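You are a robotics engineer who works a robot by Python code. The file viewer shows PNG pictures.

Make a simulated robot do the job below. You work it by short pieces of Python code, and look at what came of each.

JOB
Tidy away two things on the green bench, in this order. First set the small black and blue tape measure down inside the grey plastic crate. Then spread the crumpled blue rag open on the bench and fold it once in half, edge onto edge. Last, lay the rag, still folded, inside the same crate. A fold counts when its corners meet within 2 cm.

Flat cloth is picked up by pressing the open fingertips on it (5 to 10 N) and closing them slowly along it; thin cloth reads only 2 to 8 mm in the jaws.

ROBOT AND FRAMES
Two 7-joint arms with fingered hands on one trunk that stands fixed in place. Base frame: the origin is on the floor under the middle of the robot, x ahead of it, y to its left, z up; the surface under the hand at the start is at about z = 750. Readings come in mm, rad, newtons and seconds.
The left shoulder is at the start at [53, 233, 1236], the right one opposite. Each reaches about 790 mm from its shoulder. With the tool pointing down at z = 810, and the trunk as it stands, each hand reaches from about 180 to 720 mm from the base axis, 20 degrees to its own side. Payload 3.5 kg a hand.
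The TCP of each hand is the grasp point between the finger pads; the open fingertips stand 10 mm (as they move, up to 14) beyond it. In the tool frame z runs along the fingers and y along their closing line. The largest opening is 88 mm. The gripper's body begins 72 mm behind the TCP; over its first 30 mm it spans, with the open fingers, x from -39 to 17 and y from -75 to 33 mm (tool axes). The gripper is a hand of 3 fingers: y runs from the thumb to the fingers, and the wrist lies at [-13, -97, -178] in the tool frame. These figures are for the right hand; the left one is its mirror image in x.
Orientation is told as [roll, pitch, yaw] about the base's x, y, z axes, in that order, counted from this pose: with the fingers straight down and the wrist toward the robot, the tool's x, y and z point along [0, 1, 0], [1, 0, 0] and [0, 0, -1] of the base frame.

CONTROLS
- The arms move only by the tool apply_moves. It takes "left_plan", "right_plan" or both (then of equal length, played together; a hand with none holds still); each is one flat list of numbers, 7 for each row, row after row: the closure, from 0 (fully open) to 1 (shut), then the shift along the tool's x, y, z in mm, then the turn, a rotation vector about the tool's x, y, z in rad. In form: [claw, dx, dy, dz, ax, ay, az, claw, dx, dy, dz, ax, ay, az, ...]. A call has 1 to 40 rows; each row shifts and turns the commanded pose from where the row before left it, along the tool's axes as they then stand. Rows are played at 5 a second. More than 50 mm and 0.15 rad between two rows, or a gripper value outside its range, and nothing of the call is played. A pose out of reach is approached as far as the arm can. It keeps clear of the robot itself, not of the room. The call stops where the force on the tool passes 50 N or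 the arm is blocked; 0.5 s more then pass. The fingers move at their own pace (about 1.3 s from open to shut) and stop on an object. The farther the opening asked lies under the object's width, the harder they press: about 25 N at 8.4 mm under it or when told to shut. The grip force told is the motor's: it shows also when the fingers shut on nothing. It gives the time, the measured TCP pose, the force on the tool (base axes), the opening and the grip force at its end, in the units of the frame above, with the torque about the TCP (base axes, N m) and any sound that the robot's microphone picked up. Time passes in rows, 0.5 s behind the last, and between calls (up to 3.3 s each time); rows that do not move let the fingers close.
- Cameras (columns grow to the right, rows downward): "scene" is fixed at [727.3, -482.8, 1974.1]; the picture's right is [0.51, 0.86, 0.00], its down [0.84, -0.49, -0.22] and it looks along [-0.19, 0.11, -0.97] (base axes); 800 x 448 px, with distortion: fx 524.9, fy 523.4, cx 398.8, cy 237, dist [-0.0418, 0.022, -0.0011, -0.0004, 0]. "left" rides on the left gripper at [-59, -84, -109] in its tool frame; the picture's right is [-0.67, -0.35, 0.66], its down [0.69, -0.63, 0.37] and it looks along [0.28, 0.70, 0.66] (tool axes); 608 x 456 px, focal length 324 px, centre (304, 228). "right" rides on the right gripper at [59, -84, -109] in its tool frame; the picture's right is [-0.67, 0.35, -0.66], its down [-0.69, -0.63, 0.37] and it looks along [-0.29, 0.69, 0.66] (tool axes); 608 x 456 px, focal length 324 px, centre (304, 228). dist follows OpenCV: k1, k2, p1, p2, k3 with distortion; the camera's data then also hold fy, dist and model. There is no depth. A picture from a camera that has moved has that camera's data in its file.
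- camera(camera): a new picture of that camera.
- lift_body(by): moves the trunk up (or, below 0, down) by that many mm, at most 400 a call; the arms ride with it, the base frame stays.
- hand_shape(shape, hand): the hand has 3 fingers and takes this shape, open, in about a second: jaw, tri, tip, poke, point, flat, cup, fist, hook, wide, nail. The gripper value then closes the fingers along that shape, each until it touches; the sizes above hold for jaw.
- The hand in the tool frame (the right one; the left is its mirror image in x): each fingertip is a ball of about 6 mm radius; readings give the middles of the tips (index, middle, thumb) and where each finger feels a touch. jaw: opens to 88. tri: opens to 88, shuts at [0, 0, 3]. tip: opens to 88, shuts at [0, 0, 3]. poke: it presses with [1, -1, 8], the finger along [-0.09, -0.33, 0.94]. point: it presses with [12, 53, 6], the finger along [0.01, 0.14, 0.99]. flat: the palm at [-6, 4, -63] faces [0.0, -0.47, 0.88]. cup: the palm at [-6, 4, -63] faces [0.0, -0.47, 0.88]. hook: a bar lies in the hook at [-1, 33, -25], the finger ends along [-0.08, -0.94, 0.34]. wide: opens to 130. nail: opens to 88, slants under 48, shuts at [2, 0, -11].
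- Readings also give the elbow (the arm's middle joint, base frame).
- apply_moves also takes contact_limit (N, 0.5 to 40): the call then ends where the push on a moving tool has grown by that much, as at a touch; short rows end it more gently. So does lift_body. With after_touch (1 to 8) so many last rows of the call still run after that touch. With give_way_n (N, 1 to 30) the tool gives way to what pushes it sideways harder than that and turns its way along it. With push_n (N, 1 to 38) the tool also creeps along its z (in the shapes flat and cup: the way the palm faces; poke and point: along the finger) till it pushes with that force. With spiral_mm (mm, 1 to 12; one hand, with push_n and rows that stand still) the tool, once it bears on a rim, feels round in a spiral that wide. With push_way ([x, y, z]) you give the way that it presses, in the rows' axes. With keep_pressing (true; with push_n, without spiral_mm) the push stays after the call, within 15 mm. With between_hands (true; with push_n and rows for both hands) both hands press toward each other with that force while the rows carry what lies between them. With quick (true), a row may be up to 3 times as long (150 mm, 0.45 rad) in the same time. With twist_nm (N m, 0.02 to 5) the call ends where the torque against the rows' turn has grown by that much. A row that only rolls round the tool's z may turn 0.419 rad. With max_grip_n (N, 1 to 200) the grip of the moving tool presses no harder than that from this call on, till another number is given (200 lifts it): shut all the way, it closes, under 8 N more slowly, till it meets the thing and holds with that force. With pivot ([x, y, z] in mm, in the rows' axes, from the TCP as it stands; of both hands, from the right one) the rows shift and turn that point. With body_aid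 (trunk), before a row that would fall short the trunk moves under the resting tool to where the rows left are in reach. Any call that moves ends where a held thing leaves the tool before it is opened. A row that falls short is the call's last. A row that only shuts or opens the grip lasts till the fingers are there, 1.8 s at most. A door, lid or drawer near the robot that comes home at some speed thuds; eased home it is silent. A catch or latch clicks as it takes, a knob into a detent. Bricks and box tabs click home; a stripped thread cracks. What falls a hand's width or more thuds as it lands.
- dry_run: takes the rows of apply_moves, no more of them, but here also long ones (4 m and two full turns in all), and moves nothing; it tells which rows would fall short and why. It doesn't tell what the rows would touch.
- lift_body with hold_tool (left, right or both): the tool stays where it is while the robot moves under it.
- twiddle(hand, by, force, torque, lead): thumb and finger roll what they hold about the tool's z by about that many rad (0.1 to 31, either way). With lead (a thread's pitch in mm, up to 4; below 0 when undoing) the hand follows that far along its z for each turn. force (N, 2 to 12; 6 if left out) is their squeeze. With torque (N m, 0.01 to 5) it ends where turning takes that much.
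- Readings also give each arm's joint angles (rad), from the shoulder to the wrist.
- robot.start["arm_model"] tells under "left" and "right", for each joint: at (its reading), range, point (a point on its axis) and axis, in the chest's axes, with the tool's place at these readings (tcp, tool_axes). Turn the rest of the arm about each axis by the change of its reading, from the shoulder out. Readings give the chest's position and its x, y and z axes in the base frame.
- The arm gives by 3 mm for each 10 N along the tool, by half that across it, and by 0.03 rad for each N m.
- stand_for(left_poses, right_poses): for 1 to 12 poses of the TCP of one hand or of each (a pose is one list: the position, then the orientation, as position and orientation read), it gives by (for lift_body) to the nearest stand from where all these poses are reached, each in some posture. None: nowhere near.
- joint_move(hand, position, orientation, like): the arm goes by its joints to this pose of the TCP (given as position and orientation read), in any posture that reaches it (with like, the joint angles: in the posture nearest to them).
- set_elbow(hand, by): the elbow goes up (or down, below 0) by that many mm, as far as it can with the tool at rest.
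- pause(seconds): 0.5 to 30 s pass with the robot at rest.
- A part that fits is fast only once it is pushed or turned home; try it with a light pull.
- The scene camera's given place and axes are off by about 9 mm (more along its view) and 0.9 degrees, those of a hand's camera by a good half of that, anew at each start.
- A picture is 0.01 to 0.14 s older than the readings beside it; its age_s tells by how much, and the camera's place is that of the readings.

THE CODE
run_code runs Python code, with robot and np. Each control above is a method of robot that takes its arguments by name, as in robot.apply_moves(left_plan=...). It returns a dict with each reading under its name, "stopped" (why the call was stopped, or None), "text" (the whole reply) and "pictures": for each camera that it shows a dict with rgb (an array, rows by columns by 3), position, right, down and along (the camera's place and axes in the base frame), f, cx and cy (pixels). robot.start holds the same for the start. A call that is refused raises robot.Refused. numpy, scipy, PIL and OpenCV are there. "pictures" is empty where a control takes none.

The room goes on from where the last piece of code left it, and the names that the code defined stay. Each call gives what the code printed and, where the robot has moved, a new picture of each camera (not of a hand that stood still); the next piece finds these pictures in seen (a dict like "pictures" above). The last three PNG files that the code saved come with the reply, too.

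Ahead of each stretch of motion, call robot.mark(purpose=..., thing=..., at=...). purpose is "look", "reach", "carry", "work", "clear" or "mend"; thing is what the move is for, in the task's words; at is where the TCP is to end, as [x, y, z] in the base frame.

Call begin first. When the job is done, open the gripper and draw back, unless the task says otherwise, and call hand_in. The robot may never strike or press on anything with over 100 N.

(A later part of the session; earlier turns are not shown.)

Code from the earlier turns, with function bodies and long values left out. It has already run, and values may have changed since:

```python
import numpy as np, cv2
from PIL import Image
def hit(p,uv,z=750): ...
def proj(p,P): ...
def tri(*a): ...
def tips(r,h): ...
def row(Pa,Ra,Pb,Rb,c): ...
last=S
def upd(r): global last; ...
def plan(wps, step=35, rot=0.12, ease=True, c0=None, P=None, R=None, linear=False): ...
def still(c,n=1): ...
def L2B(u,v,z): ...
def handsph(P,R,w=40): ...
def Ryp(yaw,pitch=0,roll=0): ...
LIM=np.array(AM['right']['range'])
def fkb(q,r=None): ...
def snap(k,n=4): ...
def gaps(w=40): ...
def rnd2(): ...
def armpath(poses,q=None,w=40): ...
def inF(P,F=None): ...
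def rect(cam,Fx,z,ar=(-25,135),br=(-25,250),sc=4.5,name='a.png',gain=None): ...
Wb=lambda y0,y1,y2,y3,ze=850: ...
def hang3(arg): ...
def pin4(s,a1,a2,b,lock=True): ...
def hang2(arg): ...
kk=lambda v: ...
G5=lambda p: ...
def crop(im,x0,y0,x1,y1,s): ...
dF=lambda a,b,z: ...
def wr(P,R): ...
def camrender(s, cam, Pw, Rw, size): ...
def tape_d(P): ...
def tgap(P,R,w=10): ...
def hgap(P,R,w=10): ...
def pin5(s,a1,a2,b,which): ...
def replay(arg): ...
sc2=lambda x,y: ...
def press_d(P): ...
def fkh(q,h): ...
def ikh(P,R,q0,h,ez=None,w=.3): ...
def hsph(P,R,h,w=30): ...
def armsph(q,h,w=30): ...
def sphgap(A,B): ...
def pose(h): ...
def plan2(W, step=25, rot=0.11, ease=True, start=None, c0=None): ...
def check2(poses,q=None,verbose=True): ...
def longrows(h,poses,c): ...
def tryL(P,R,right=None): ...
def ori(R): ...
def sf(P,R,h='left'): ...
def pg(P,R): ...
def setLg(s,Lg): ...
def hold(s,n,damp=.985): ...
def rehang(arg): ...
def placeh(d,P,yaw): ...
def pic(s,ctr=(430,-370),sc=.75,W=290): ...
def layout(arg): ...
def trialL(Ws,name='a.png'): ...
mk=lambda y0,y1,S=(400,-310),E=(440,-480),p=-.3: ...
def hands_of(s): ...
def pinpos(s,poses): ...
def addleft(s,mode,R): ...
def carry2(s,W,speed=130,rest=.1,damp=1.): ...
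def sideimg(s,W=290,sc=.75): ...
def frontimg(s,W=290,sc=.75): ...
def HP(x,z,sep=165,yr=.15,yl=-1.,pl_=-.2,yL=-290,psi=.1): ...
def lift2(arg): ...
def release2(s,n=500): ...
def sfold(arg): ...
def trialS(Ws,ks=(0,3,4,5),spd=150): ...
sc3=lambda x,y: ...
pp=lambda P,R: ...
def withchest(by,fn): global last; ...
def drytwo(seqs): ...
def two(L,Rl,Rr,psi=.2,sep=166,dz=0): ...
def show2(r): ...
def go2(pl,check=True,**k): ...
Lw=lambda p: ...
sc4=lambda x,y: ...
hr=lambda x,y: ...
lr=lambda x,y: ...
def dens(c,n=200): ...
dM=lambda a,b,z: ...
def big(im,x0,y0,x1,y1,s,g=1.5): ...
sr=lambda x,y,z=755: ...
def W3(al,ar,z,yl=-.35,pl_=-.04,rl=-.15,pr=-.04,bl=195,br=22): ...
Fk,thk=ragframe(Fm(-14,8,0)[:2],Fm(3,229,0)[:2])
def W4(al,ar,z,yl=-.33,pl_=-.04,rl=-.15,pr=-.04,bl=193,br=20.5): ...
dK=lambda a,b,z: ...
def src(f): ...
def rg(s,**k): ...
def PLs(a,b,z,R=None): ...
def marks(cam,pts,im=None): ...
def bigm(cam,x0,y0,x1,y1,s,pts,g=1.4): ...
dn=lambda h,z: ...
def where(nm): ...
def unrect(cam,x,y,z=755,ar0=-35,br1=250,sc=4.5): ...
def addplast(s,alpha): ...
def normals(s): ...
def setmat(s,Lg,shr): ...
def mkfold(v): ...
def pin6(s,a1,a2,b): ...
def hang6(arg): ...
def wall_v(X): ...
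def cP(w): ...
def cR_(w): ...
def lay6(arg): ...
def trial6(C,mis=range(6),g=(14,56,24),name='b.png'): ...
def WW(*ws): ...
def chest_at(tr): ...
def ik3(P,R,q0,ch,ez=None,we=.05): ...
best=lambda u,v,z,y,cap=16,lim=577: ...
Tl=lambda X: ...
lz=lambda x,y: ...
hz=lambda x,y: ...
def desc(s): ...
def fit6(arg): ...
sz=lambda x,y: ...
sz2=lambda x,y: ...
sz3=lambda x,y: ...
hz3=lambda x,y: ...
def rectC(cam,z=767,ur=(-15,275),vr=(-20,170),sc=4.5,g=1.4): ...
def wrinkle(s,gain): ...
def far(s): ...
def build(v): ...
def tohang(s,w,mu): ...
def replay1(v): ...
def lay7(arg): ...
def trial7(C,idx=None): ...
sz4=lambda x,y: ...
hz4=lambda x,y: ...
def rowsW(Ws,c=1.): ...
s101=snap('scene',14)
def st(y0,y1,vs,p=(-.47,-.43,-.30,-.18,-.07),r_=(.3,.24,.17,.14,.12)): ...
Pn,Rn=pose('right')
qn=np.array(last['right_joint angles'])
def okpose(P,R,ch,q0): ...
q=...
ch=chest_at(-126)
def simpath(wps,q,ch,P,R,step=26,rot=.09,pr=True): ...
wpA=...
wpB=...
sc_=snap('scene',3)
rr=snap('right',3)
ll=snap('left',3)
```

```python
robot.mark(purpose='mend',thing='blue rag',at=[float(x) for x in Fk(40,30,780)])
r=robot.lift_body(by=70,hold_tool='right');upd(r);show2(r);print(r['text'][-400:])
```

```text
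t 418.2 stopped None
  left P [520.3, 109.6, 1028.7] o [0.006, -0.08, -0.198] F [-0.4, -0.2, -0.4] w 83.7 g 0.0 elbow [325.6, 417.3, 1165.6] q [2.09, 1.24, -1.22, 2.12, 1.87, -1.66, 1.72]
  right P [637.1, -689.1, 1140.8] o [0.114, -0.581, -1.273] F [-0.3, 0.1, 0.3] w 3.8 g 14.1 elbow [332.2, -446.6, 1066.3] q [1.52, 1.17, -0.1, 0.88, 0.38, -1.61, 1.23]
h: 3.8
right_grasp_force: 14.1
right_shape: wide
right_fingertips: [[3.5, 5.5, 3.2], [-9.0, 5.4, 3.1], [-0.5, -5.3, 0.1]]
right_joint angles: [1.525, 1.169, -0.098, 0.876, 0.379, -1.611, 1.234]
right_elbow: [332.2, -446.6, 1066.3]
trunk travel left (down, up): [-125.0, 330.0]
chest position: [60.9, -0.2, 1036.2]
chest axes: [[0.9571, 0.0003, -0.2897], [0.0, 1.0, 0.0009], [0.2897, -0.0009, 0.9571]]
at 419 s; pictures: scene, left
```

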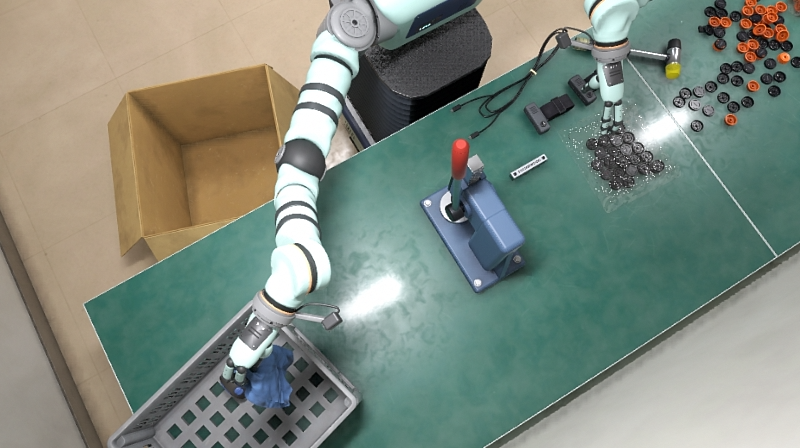

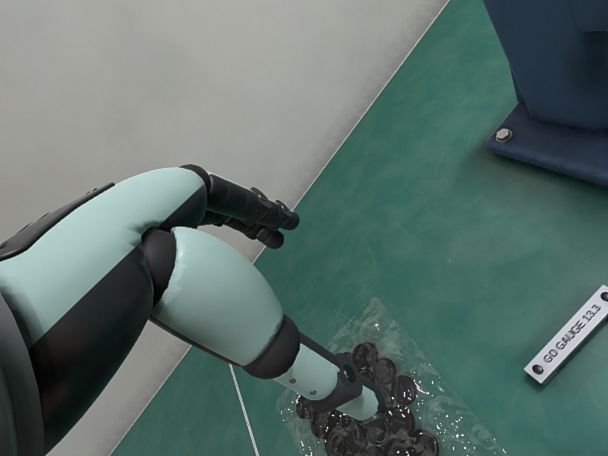

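```python
q=np.array(last['right_joint angles']);ch={k:last[k] for k in ('chest position','chest axes')};P,R=pose('right')
print(wpA);print(wpB)
for ez in (1090,1105,1120,1135):
    q1=q.copy()
    for it in range(25): q1,e,g,E,d=ik3(P,R,q1,ch,ez=ez,we=.05)
    print(ez,E,q1.round(2),round(e,2),d)
    try:
        q2=simpath(wpA,q1,ch,P,R)
        q3=simpath(wpB,q2,ch,np.array(wpA[-1][0],float),wpA[-1][1])
    except Exception as ex: print(ex)
```

```text
[(array([ 590.5, -541.1, 1143. ]), array([[ 0.8,  0.5,  0.3],
       [ 0.6, -0.7, -0.3],
       [ 0. ,  0.4, -0.9]]), 1.0), ((520, -450, 1085), array([[ 0.3,  0.9,  0.2],
       [ 1. , -0.3,  0.1],
       [ 0.1,  0.1, -1. ]]), 1.0), ((420, -350, 1000), array([[-0.2,  1. , -0.1],
       [ 0.9,  0.2,  0.2],
       [ 0.2,  0. , -1. ]]), 1.0), (array([ 359.4, -282. ,  955. ]), array([[-0.5,  0.9, -0.1],
       [ 0.8,  0.5,  0.3],
       [ 0.3,  0. , -1. ]]), 1.0)]
[(array([ 361.2, -286.7,  940. ]), array([[-0.5,  0.9, -0.1],
       [ 0.8,  0.5,  0.2],
       [ 0.3,  0. , -1. ]]), 1.0), (array([ 376.9, -328.8,  923. ]), array([[-0.4,  0.9, -0.1],
       [ 0.9,  0.4,  0.2],
       [ 0.2,  0. , -1. ]]), 1.0), (array([ 390.9, -366.3,  868. ]), array([[-0.4,  0.9, -0. ],
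       [ 0.9,  0.4,  0.1],
       [ 0.1,  0. , -1. ]]), 1.0), (array([ 407.6, -411.3,  820. ]), array([[-0.3,  0.9, -0. ],
       [ 0.9,  0.3,  0. ],
       [ 0. ,  0. , -1. ]]), 1.0), (array([ 418.8, -441.3,  780. ]), array([[-0.3,  0.9,  0. ],
       [ 0.9,  0.3,  0. ],
       [ 0. ,  0. , -1. ]]), 1.0)]
1090 [315, -460, 1090] [ 1.6  1.3 -0.5  0.8  0.7 -1.6  1.4] 0.0 559
 n 26 err 0.0 press 147 wall 247 margin 0.11 hand 101 elbow [[309, -465, 1085], [282, -487, 1073], [237, -511, 1068], [210, -523, 1020], [182, -523, 958], [165, -508, 902]] ([165, -508, 902], 267) [ 0.4  1.1  0.7  2.4  2.5 -2.1  1.2]
 n 11 err 0.0 press 203 wall 181 margin 0.1 hand 102 elbow [[160, -503, 890], [133, -455, 817], [157, -373, 760]] ([157, -373, 760], 344) [ 0.4  0.4  0.8  2.1  1.8 -2.5  0.4]
1105 [306, -464, 1105] [ 1.7  1.4 -0.8  0.8  0.8 -1.5  1.5] 0.0 559
 n 26 err 0.0 press 147 wall 257 margin 0.06 hand 101 elbow [[298, -470, 1103], [256, -495, 1109], [192, -514, 1126], [114, -509, 1161], [64, -501, 1166], [45, -500, 1159]] ([45, -500, 1159], 253) [ 1.6  2.3 -1.2  2.5  2.5 -0.9  0.2]
 n 11 err 0.0 press 203 wall 181 margin 0.05 hand 102 elbow [[46, -500, 1159], [63, -503, 1161], [110, -519, 1137]] ([110, -519, 1137], 339) [ 1.3  2.1 -1.7  2.1  1.9 -0.3 -0.2]
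1120 [298, -465, 1120] [ 1.8  1.4 -1.   0.9  0.9 -1.5  1.5] 0.0 558
 n 26 err 0.0 press 147 wall 266 margin 0.06 hand 101 elbow [[289, -472, 1120], [243, -495, 1130], [184, -512, 1138], [120, -515, 1147], [68, -511, 1146], [46, -508, 1139]] ([46, -508, 1139], 252) [ 1.8  2.3 -1.4  2.5  2.5 -1.   0.3]
 n 11 err 0.0 press 203 wall 181 margin 0.05 hand 102 elbow [[47, -508, 1139], [56, -509, 1142], [104, -521, 1129]] ([104, -521, 1129], 340) [ 1.6  2.1 -1.9  2.1  1.9 -0.3 -0.2]
1135 [292, -465, 1135] [ 1.9  1.4 -1.3  0.9  1.  -1.5  1.6] 0.0 558
 n 26 err 0.0 press 147 wall 275 margin 0.05 hand 101 elbow [[283, -471, 1136], [234, -493, 1146], [180, -511, 1145], [123, -518, 1139], [73, -518, 1128], [49, -515, 1117]] ([49, -515, 1117], 251) [ 2.   2.3 -1.6  2.5  2.4 -1.   0.3]
 n 11 err 0.0 press 203 wall 181 margin 0.04 hand 102 elbow [[49, -515, 1118], [50, -515, 1120], [96, -524, 1117]] ([96, -524, 1117], 342) [ 1.8  2.1 -2.1  2.1  1.8 -0.4 -0.1]
at 419 s; pictures: none, as the robot has not moved
```

```python
r=robot.set_elbow(hand='right',by=55);upd(r);show2(r)
q=np.array(last['right_joint angles']);ch={k:last[k] for k in ('chest position','chest axes')};P,R=pose('right')
wpA2=wpA[:3]+[(Fk(40,188,953),Ryp(.48,0,.3),1.)]
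q2=simpath(wpA2,q,ch,P,R)
pl=plan(wpA2,step=26,rot=.09);print(len(pl)//7);print(robot.dry_run(right_plan=pl)['text'])
```

```text
t 421.6 stopped None
  left P [517.8, 110.6, 1031.2] o [0.005, -0.083, -0.199] F [0.1, -0.2, -0.8] w 83.7 g 0.1 elbow [326.3, 418.5, 1168.2] q [2.08, 1.24, -1.23, 2.12, 1.86, -1.66, 1.71]
  right P [635.1, -688.5, 1142.7] o [0.113, -0.584, -1.274] F [0.3, -0.2, -0.2] w 3.8 g 14.2 elbow [295.4, -471.5, 1116.6] q [1.72, 1.41, -0.87, 0.89, 0.87, -1.55, 1.51]
 n 25 err 0.0 press 147 wall 263 margin 0.09 hand 107 elbow [[291, -473, 1113], [246, -496, 1123], [181, -514, 1137], [111, -513, 1158], [63, -507, 1160]] ([44, -505, 1155], 260) [ 1.6  2.3 -1.3  2.4  2.5 -0.9  0.2]
25
every row is in reach
right fingertips at the last pose, as now bent (base frame): [[366.0, -287.0, 950.0], [372.0, -298.0, 946.0], [359.0, -297.0, 950.0]]
at 422 s; pictures: scene
```

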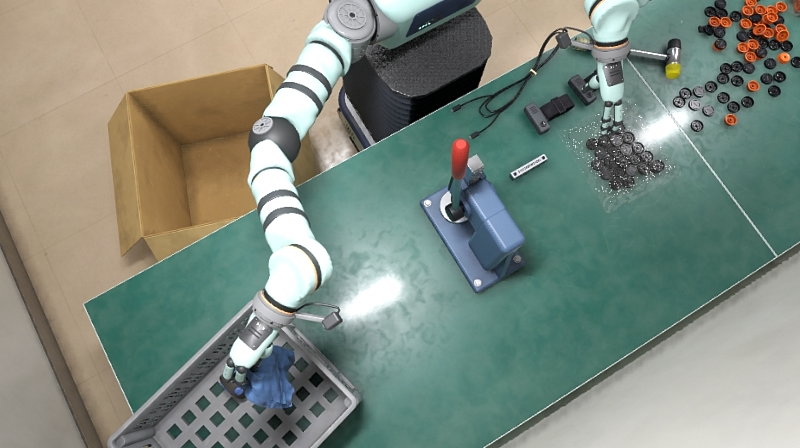

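```python
wpA2=wpA[:3]+[(Fk(40,188,960),Ryp(.46,0,.3),1.)]
pl=plan(wpA2,step=26,rot=.09)
r=go2(dict(right_plan=pl),max_grip_n=14)
robot.pause(seconds=1.0)
sc_=snap('scene',3); rr=snap('right',3)
src(big)
Image.fromarray(cv2.resize(np.array(sc_['rgb'])[120:330,280:540],None,fx=4.5,fy=4.5,interpolation=cv2.INTER_CUBIC)).save('a.png')
Image.fromarray(cv2.resize(np.array(rr['rgb']),None,fx=2,fy=2,interpolation=cv2.INTER_CUBIC)).save('b.png')
```

```text
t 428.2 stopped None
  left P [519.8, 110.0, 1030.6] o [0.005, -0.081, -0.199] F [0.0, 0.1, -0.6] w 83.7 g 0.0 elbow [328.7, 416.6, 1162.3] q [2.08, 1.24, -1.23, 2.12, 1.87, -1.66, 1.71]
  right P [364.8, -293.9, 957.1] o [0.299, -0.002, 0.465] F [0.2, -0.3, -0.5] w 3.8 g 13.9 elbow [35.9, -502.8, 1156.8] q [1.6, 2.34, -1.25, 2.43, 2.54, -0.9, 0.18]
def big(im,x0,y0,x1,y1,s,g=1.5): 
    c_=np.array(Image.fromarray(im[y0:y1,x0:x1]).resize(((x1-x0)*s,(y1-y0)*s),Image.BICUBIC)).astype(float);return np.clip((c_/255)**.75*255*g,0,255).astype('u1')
at 430 s; pictures: scene, right, a.png, b.png
```

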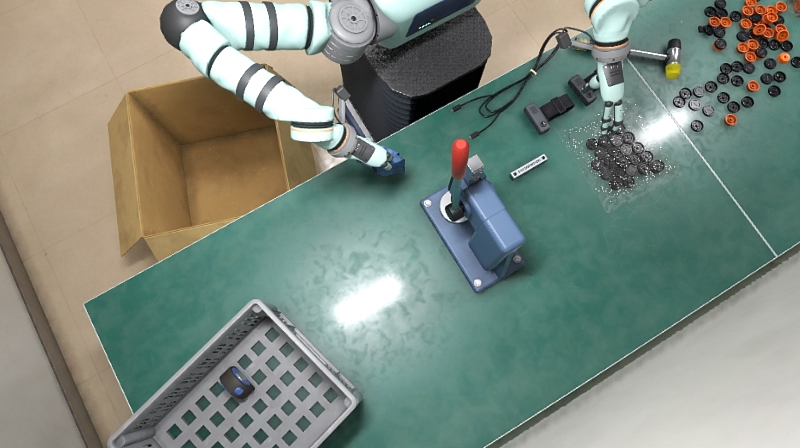

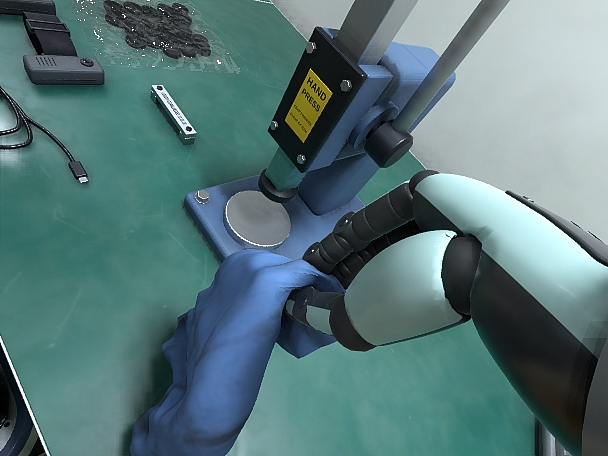

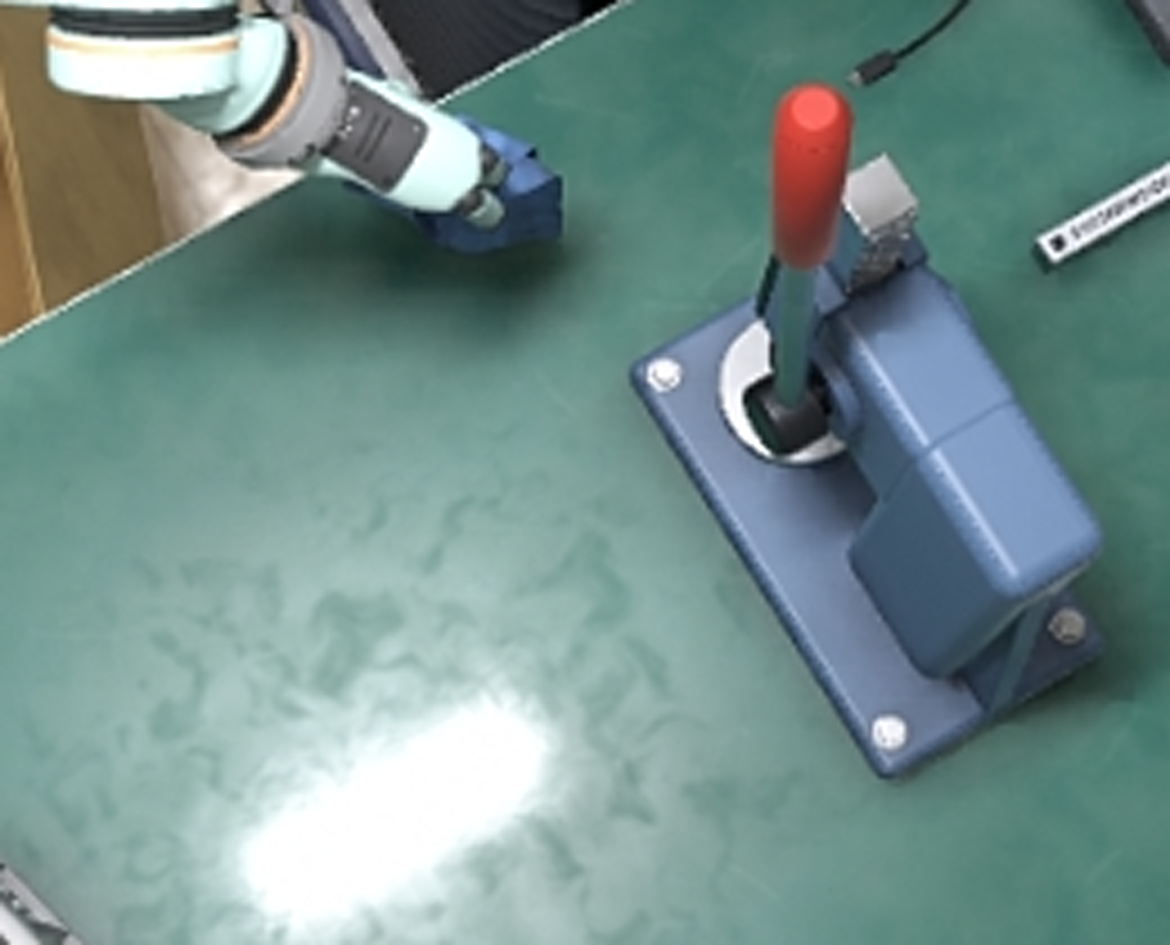

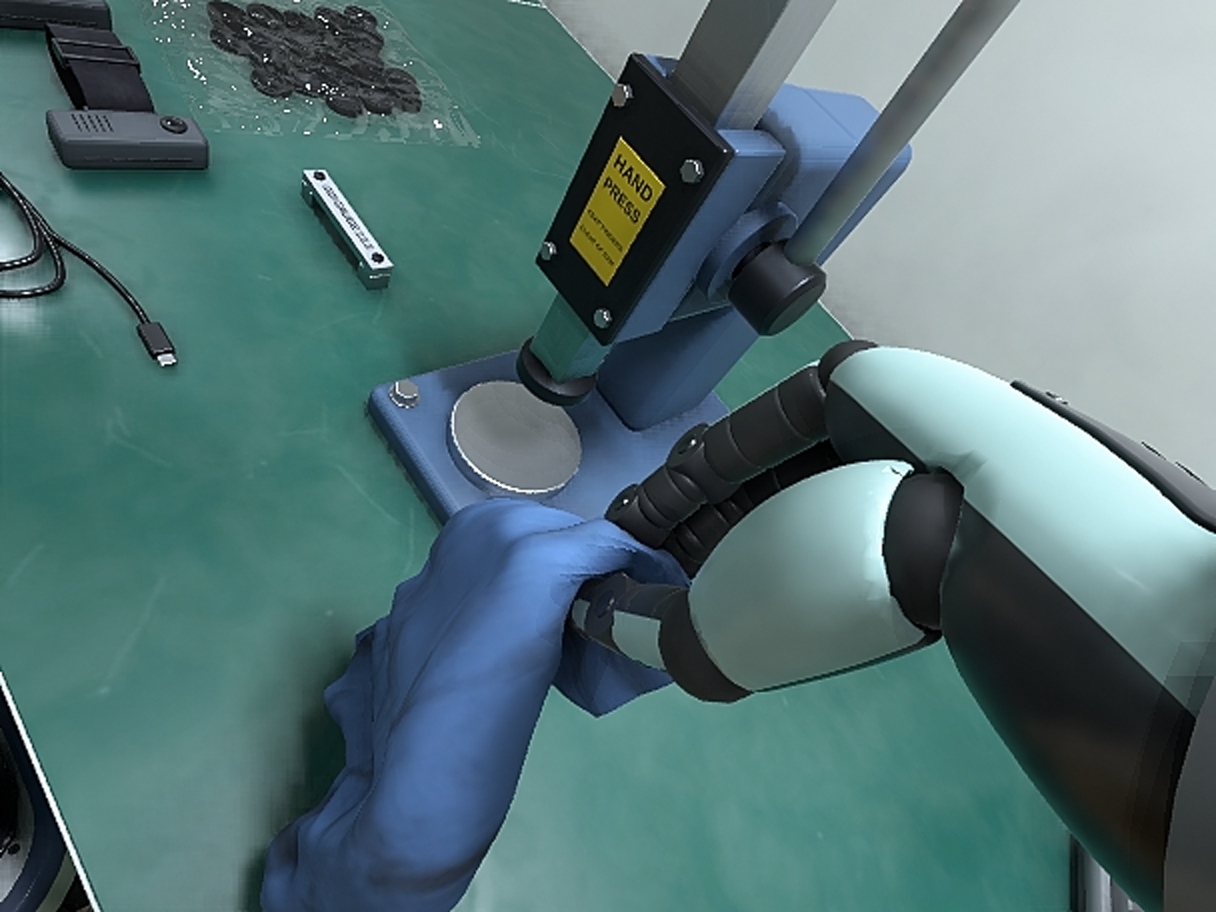

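```python
src(hit);src(tri);src(inF)
for nm,px in [('p1',(358/2,635/2)),('p2',(325/2,695/2)),('p3',(263/2,880/2)),('p4',(345/2,768/2))]:
    print(nm,[ (z,hit(rr,px,z).round().tolist(),np.round(inF(hit(rr,px,z),Fk)).tolist()) for z in (760,775,790,810)])
```

```text
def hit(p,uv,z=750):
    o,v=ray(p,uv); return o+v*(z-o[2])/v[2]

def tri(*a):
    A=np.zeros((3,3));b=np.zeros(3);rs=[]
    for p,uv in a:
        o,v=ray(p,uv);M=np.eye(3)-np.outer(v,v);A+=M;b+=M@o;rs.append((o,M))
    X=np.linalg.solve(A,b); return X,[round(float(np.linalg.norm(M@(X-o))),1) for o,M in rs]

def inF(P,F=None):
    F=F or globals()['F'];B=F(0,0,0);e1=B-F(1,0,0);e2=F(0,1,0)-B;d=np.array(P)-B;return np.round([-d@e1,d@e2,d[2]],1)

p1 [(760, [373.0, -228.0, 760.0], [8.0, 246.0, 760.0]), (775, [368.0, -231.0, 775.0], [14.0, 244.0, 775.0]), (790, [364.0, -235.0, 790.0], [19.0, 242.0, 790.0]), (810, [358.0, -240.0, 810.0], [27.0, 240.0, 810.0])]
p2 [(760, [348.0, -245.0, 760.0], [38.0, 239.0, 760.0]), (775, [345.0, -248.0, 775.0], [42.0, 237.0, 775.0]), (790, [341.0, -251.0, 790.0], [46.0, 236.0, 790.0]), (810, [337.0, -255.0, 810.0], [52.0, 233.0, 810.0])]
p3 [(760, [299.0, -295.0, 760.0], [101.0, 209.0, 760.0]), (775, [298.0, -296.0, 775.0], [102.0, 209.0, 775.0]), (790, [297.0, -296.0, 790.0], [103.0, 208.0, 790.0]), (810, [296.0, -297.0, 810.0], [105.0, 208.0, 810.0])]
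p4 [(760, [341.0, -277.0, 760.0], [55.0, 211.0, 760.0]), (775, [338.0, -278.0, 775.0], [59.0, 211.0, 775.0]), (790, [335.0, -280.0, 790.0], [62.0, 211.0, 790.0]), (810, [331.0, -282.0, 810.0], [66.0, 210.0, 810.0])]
at 430 s; pictures: none, as the robot has not moved
```

```python
src(armsph);src(handsph);src(ikh);src(fkh);src(sphgap)
q=np.array(last['right_joint angles']);ch={k:last[k] for k in ('chest position','chest axes')};P,R=pose('right')
wpB2=[(Fk(38,186,941),Ryp(.47,0,.28),1.),(Fk(36,149,921),Ryp(.45,0,.2),1.),(Fk(34,108,870),Ryp(.40,0,.14),1.),(Fk(32,64,820),Ryp(.36,0,.1),1.),(Fk(32,36,785),Ryp(.357,0,.08),1.)]
q3=simpath(wpB2,q,ch,P,R)
pl=plan(wpB2,step=14,rot=.09);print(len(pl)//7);print(robot.dry_run(right_plan=pl)['text'])
qL=np.array(last['left_joint angles']);PL,RL=pose('left')
Wl=[((440,-20,1025),Ryp(-.42,-.06,0)),((385,-110,1010),Ryp(-.42,-.06,0)),((372,-165,960),Ryp(-.4,-.03,-.05)),((350,-235,875),Ryp(-.3,0,-.1)),(Fk(42,197,800),Ryp(-.2,0,-.13)),(Fk(42,197,761),Ryp(-.2,0,-.13))]
pl2=plan2([{'left':(np.array(p,float),R_,0.2),'right':(wpB2[-1][0],wpB2[-1][1],1.)} for p,R_ in Wl],start={'left':(PL,RL),'right':(wpB2[-1][0],wpB2[-1][1])})
o,qq=check2(plan2.poses,q={'left':qL,'right':q3})
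```

```text
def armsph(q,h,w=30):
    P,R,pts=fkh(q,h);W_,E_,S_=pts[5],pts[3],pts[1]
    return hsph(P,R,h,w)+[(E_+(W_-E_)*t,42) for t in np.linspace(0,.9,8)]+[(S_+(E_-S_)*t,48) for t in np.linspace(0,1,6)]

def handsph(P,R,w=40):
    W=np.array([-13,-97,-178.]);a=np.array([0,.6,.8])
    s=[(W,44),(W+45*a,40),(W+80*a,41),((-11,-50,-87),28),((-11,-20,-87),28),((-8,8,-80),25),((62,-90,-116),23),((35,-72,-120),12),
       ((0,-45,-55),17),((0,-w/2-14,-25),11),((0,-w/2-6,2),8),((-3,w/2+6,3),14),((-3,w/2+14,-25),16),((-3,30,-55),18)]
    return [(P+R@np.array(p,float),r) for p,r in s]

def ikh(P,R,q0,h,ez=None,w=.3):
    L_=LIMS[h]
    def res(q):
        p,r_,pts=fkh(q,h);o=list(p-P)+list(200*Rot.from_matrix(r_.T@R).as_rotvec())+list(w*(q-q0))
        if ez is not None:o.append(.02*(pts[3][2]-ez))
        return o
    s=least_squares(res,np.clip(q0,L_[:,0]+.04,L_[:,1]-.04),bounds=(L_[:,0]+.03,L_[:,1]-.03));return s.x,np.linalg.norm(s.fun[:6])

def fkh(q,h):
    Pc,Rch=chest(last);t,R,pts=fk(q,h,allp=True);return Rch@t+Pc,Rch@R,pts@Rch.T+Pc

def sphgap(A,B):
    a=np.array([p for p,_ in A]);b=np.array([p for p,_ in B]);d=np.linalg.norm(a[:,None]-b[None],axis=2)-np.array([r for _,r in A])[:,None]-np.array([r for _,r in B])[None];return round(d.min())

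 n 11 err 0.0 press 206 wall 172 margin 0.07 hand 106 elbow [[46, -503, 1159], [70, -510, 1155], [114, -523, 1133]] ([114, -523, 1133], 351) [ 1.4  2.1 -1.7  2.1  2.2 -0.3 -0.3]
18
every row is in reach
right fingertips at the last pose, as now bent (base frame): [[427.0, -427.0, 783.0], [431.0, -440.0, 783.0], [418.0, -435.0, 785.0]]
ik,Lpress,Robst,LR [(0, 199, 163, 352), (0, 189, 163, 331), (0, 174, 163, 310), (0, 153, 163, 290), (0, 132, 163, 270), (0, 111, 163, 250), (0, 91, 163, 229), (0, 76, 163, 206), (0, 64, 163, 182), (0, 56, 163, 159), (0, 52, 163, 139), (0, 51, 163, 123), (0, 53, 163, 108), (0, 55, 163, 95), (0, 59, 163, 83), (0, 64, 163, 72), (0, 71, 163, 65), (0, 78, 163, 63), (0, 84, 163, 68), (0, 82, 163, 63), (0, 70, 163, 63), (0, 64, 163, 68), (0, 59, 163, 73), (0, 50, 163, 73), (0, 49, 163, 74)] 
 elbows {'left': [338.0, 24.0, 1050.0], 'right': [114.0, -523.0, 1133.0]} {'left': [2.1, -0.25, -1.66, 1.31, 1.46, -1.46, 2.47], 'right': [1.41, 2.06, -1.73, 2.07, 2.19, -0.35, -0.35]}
at 430 s; pictures: scene
```

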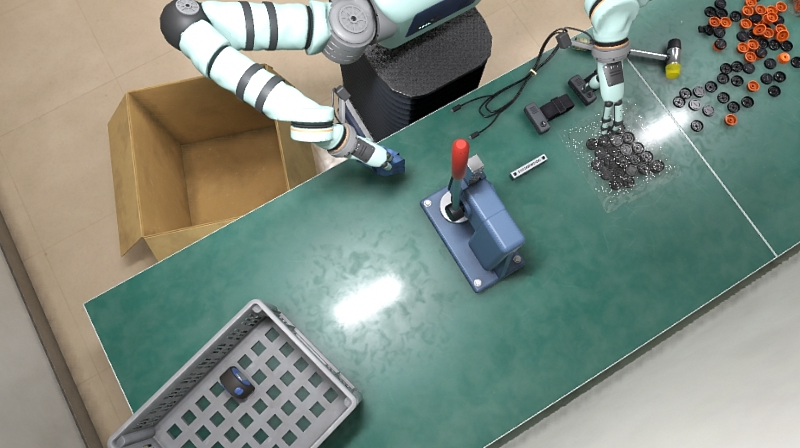

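```python
robot.mark(purpose='mend',thing='blue rag',at=[float(x) for x in wpB2[-1][0]])
pl=plan(wpB2,step=14,rot=.09)
r=go2(dict(right_plan=pl),max_grip_n=14)
sc_=snap('scene',6); rr=snap('right',4)
i1=rect(sc_,Fk,754,ar=(-35,145),br=(-15,265),sc=4.2,name=None);i2=rect(rr,Fk,754,ar=(-35,145),br=(-15,265),sc=4.2,name=None)
Image.fromarray(np.vstack([i1,i2])).save('a.png')
Image.fromarray(big(np.array(rr['rgb']),0,60,400,456,3,1.1)).save('b.png')
```

```text
t 433.6 stopped None
  left P [519.8, 109.7, 1030.6] o [0.005, -0.081, -0.199] F [0.8, -0.3, -0.6] w 83.7 g 0.1 elbow [328.7, 416.6, 1162.3] q [2.08, 1.24, -1.23, 2.12, 1.87, -1.66, 1.71]
  right P [422.6, -433.9, 785.8] o [0.079, -0.003, 0.355] F [0.6, 0.1, 0.2] w 3.8 g 13.9 elbow [107.9, -520.2, 1135.3] q [1.42, 2.08, -1.74, 2.08, 2.19, -0.35, -0.35]
at 434 s; pictures: scene, right, a.png, b.png
```

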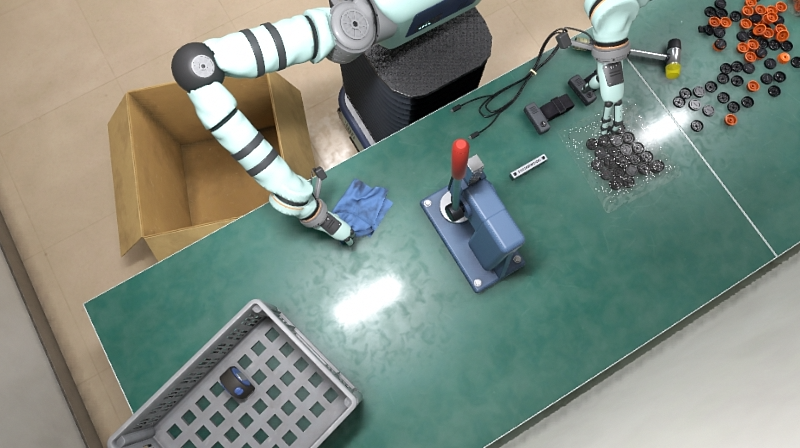

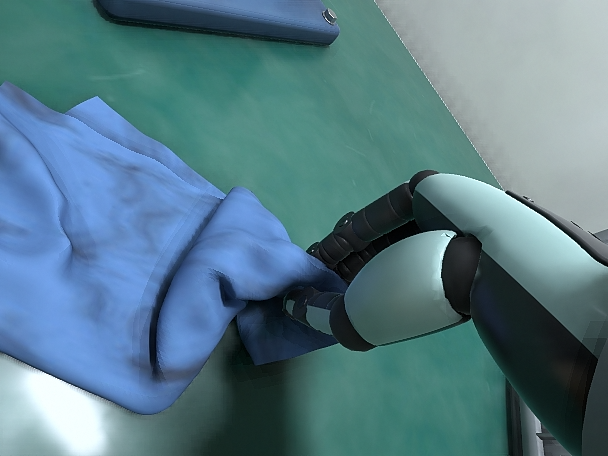

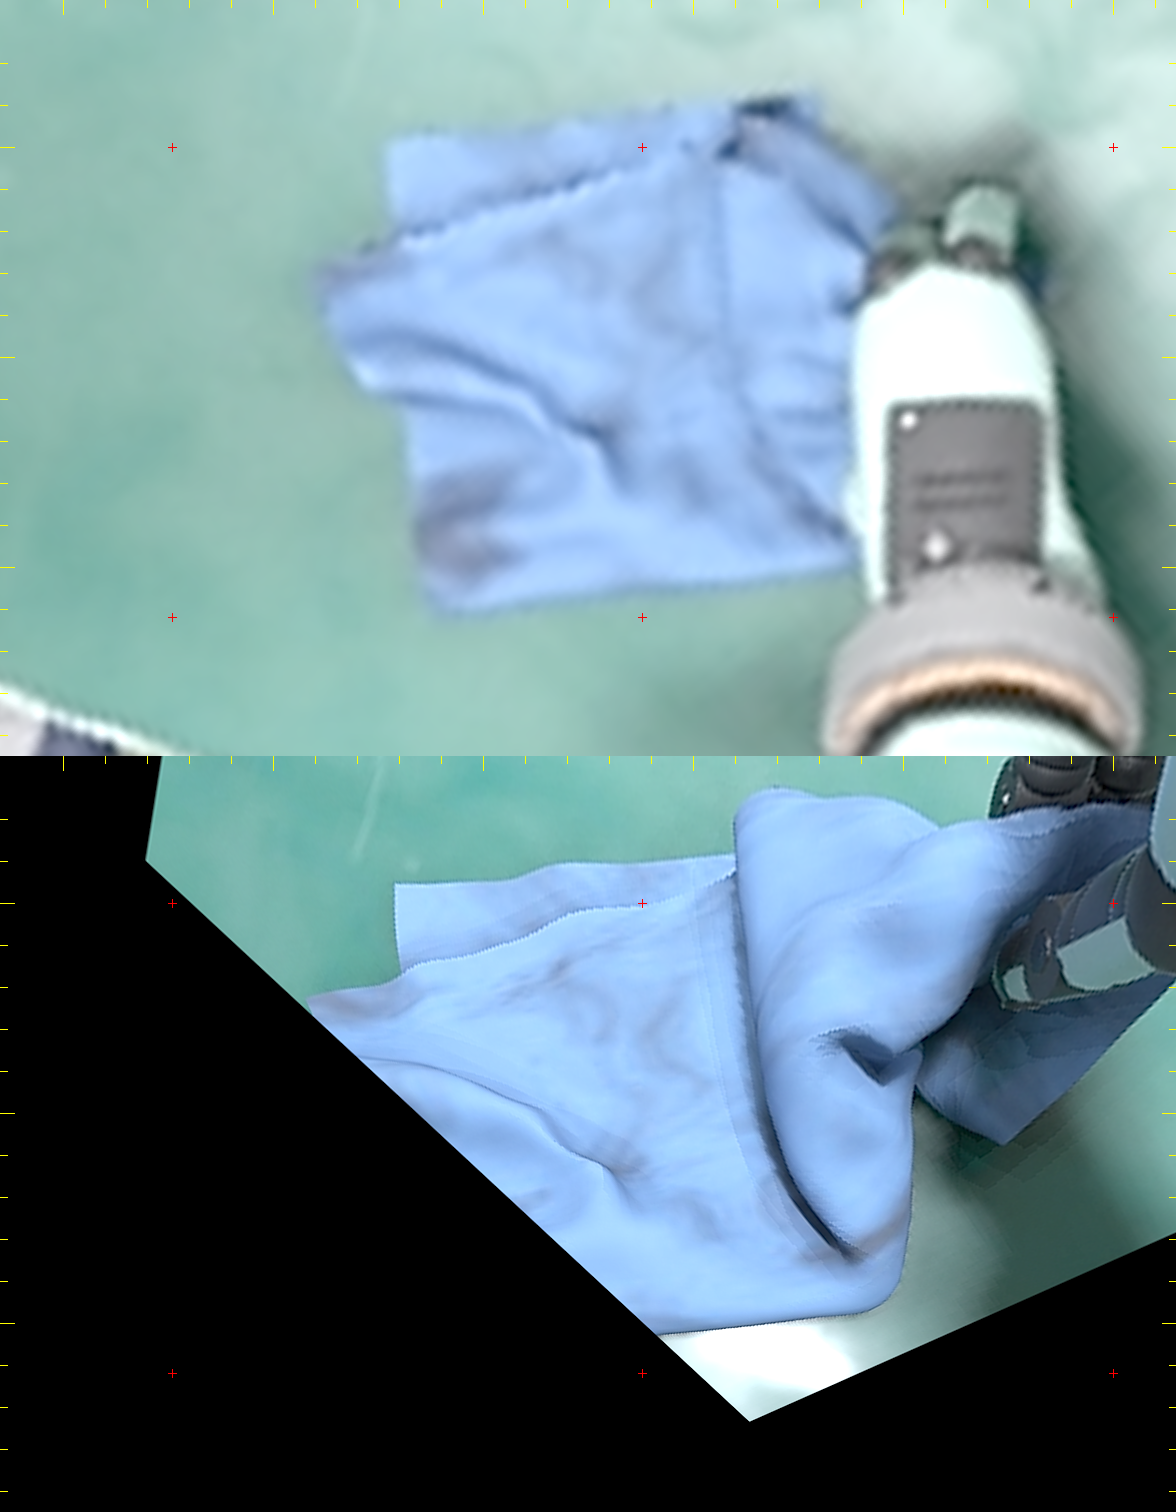

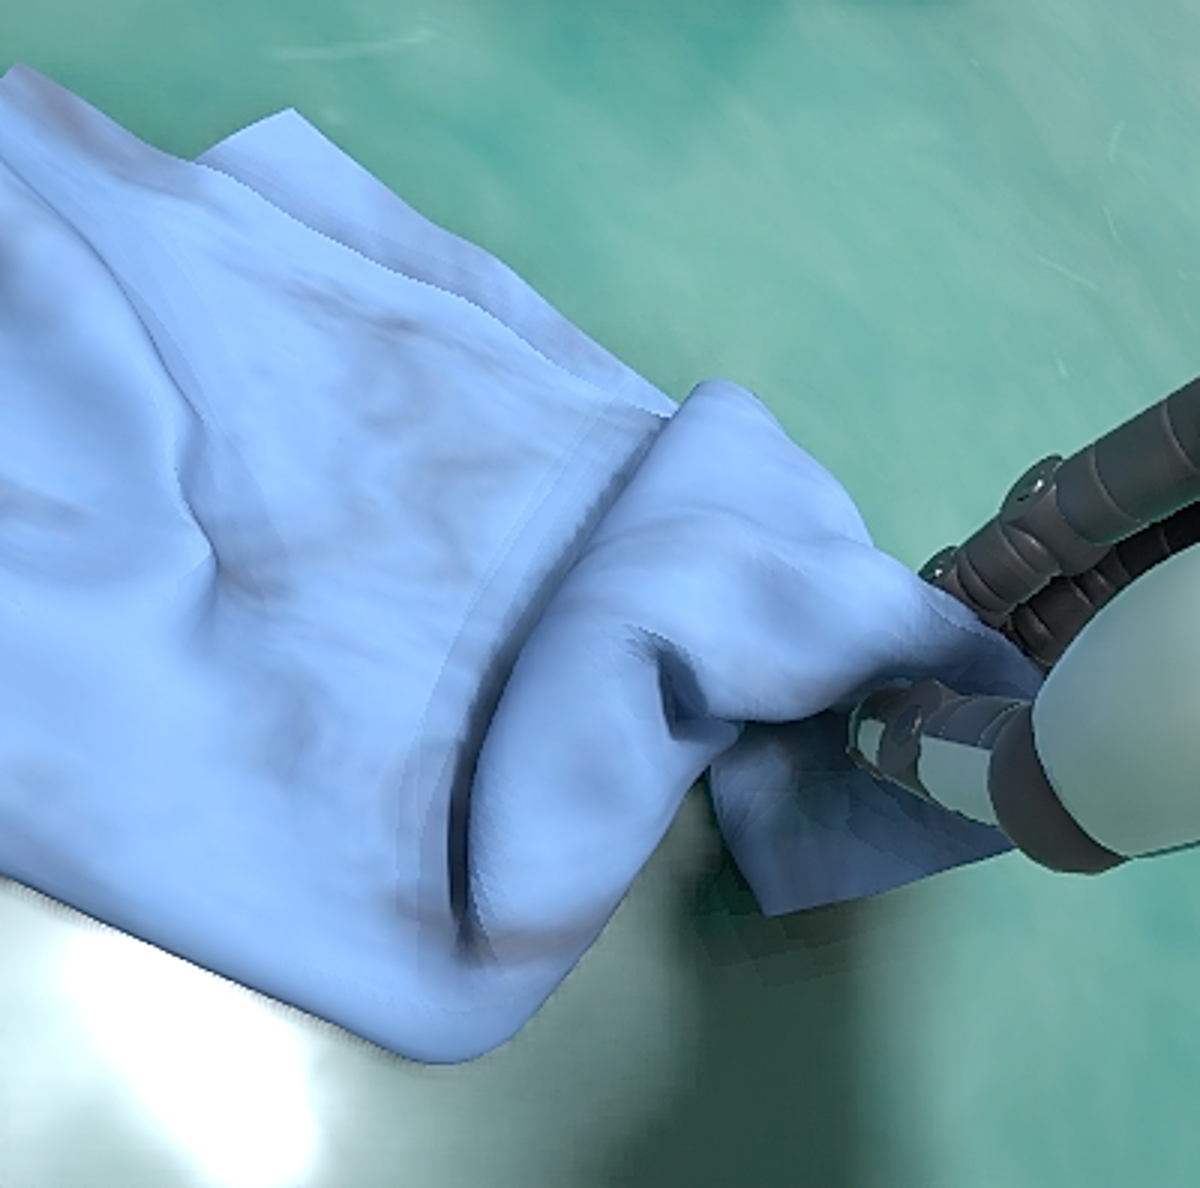

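```python
src(unrect)
Cs=Fk(-35+137/4.2,265-388/4.2,754);Ds=Fk(-35+268/4.2,265-310/4.2,754)
print('C',[ (inF(X,Fk),e) for X,e in [tri((sc_,proj(sc_,Cs)),(rr,(97.3,96)))]])
print('D',[ (inF(X,Fk),e) for X,e in [tri((sc_,proj(sc_,Ds)),(rr,(6,81)))]])
qL=np.array(last['left_joint angles']);PL,RL=pose('left');qR=np.array(last['right_joint angles'])
PR2,RR2=Fk(32,-12,785),Ryp(.357,0,.08)
for yaw in (-.15,-.3,-.45):
  for roll in (-.13,-.25):
    Wl=[((440,-20,1025),Ryp(-.42,-.06,0)),((385,-110,1010),Ryp(-.42,-.06,0)),((372,-175,960),Ryp(-.4,-.03,-.05)),((360,-265,875),Ryp(-.35,0,roll)),(Fk(38,150,800),Ryp(yaw,0,roll)),(Fk(38,150,761),Ryp(yaw,0,roll))]
    pl2=plan2([{'left':(np.array(p,float),R_,0.2),'right':(PR2,RR2,1.)} for p,R_ in Wl],start={'left':(PL,RL),'right':(PR2,RR2)})
    o,qq=check2(plan2.poses,verbose=False);o=np.array(o);print(yaw,roll,o.max(0)[0],o.min(0)[1:],o[-1],qq['left'].round(2),fkh(qq['left'],'left')[2][3].round())
```

```text
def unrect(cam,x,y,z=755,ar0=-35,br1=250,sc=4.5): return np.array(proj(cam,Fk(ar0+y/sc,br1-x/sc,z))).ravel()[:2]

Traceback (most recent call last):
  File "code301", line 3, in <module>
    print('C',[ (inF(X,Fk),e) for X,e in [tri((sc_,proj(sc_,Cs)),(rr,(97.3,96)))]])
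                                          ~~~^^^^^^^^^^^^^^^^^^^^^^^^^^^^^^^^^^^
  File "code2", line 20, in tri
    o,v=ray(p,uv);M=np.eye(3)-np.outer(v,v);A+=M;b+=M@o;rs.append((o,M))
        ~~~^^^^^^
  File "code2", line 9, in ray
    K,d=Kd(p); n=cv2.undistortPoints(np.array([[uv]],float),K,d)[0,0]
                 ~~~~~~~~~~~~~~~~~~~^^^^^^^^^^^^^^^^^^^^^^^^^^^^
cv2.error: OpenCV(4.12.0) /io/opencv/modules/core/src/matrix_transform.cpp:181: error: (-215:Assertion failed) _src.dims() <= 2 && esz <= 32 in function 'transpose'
at 434 s; pictures: none, as the robot has not moved
```

```python
pj=lambda cam,X:tuple(np.array(proj(cam,X)).ravel()[:2])
print('C',[ (inF(X,Fk),e) for X,e in [tri((sc_,pj(sc_,Cs)),(rr,(97.3,96)))]])
print('D',[ (inF(X,Fk),e) for X,e in [tri((sc_,pj(sc_,Ds)),(rr,(6,81)))]])
qL=np.array(last['left_joint angles']);PL,RL=pose('left');qR=np.array(last['right_joint angles'])
PR2,RR2=Fk(32,-12,785),Ryp(.357,0,.08)
for yaw in (-.15,-.3,-.45):
  for roll in (-.13,-.25):
    Wl=[((440,-20,1025),Ryp(-.42,-.06,0)),((385,-110,1010),Ryp(-.42,-.06,0)),((372,-175,960),Ryp(-.4,-.03,-.05)),((360,-265,875),Ryp(-.35,0,roll)),(Fk(38,150,800),Ryp(yaw,0,roll)),(Fk(38,150,761),Ryp(yaw,0,roll))]
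    pl2=plan2([{'left':(np.array(p,float),R_,0.2),'right':(PR2,RR2,1.)} for p,R_ in Wl],start={'left':(PL,RL),'right':(PR2,RR2)})
    o,qq=check2(plan2.poses,verbose=False);o=np.array(o);print(yaw,roll,o.max(0)[0],o.min(0)[1:],o[-1],qq['left'].round(2),fkh(qq['left'],'left')[2][3].round())
```

```text
C [(array([ -3.1, 171. , 755.7]), [1.2, 1.2])]
D [(array([ 27. , 188.6, 760.1]), [1.0, 1.0])]
-0.15 -0.13 7 [ 51 115  69] [  7  68 115  76] [ 2.  -0.4 -1.6  1.   1.4 -1.5  2.3] [ 316.    5. 1018.]
-0.15 -0.25 0 [ 51 115  74] [  0  66 115  81] [ 2.  -0.3 -1.6  1.1  1.4 -1.4  2.4] [ 324.   11. 1025.]
-0.3 -0.13 0 [ 51 115  71] [  0  75 115  84] [ 2.  -0.3 -1.6  1.   1.4 -1.3  2.1] [ 319.    6. 1028.]
-0.3 -0.25 0 [ 51 115  74] [  0  66 115  95] [ 2.  -0.3 -1.6  1.1  1.3 -1.3  2.2] [ 337.   24. 1022.]
-0.45 -0.13 0 [ 51 115  71] [  0  76 115  98] [ 2.  -0.3 -1.6  1.1  1.3 -1.2  2. ] [ 331.   18. 1025.]
-0.45 -0.25 0 [ 51 115  74] [  0  67 115 108] [ 1.9 -0.2 -1.6  1.2  1.2 -1.2  2.1] [ 348.   37. 1017.]
at 434 s; pictures: none, as the robot has not moved
```

```python
wp=[(Fk(30,16,800),Ryp(.357,0,.04),1.),(Fk(27,-8,790),Ryp(.357,0,0),1.)]
robot.mark(purpose='mend',thing='blue rag',at=[float(x) for x in wp[-1][0]])
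pl=plan(wp,step=12,rot=.09)
r=go2(dict(right_plan=pl),max_grip_n=14)
sc_=snap('scene',6); rr=snap('right',4)
i1=rect(sc_,Fk,754,ar=(-35,145),br=(-55,225),sc=4.2,name=None);i2=rect(rr,Fk,754,ar=(-35,145),br=(-55,225),sc=4.2,name=None)
Image.fromarray(np.vstack([i1,i2])).save('a.png')
Image.fromarray(big(np.array(rr['rgb']),0,30,400,456,3,1.1)).save('b.png')
```

```text
t 435.2 stopped None
  left P [519.9, 109.7, 1030.6] o [0.005, -0.081, -0.199] F [0.1, -0.4, 0.9] w 83.7 g 0.0 elbow [328.7, 416.6, 1162.3] q [2.08, 1.24, -1.23, 2.12, 1.87, -1.66, 1.71]
  right P [445.0, -472.8, 790.6] o [-0.002, 0.0, 0.356] F [-0.4, -0.1, 0.0] w 3.8 g 14.5 elbow [117.3, -523.4, 1127.3] q [1.43, 2.05, -1.72, 1.96, 2.22, -0.39, -0.43]
at 435 s; pictures: scene, right, a.png, b.png
```

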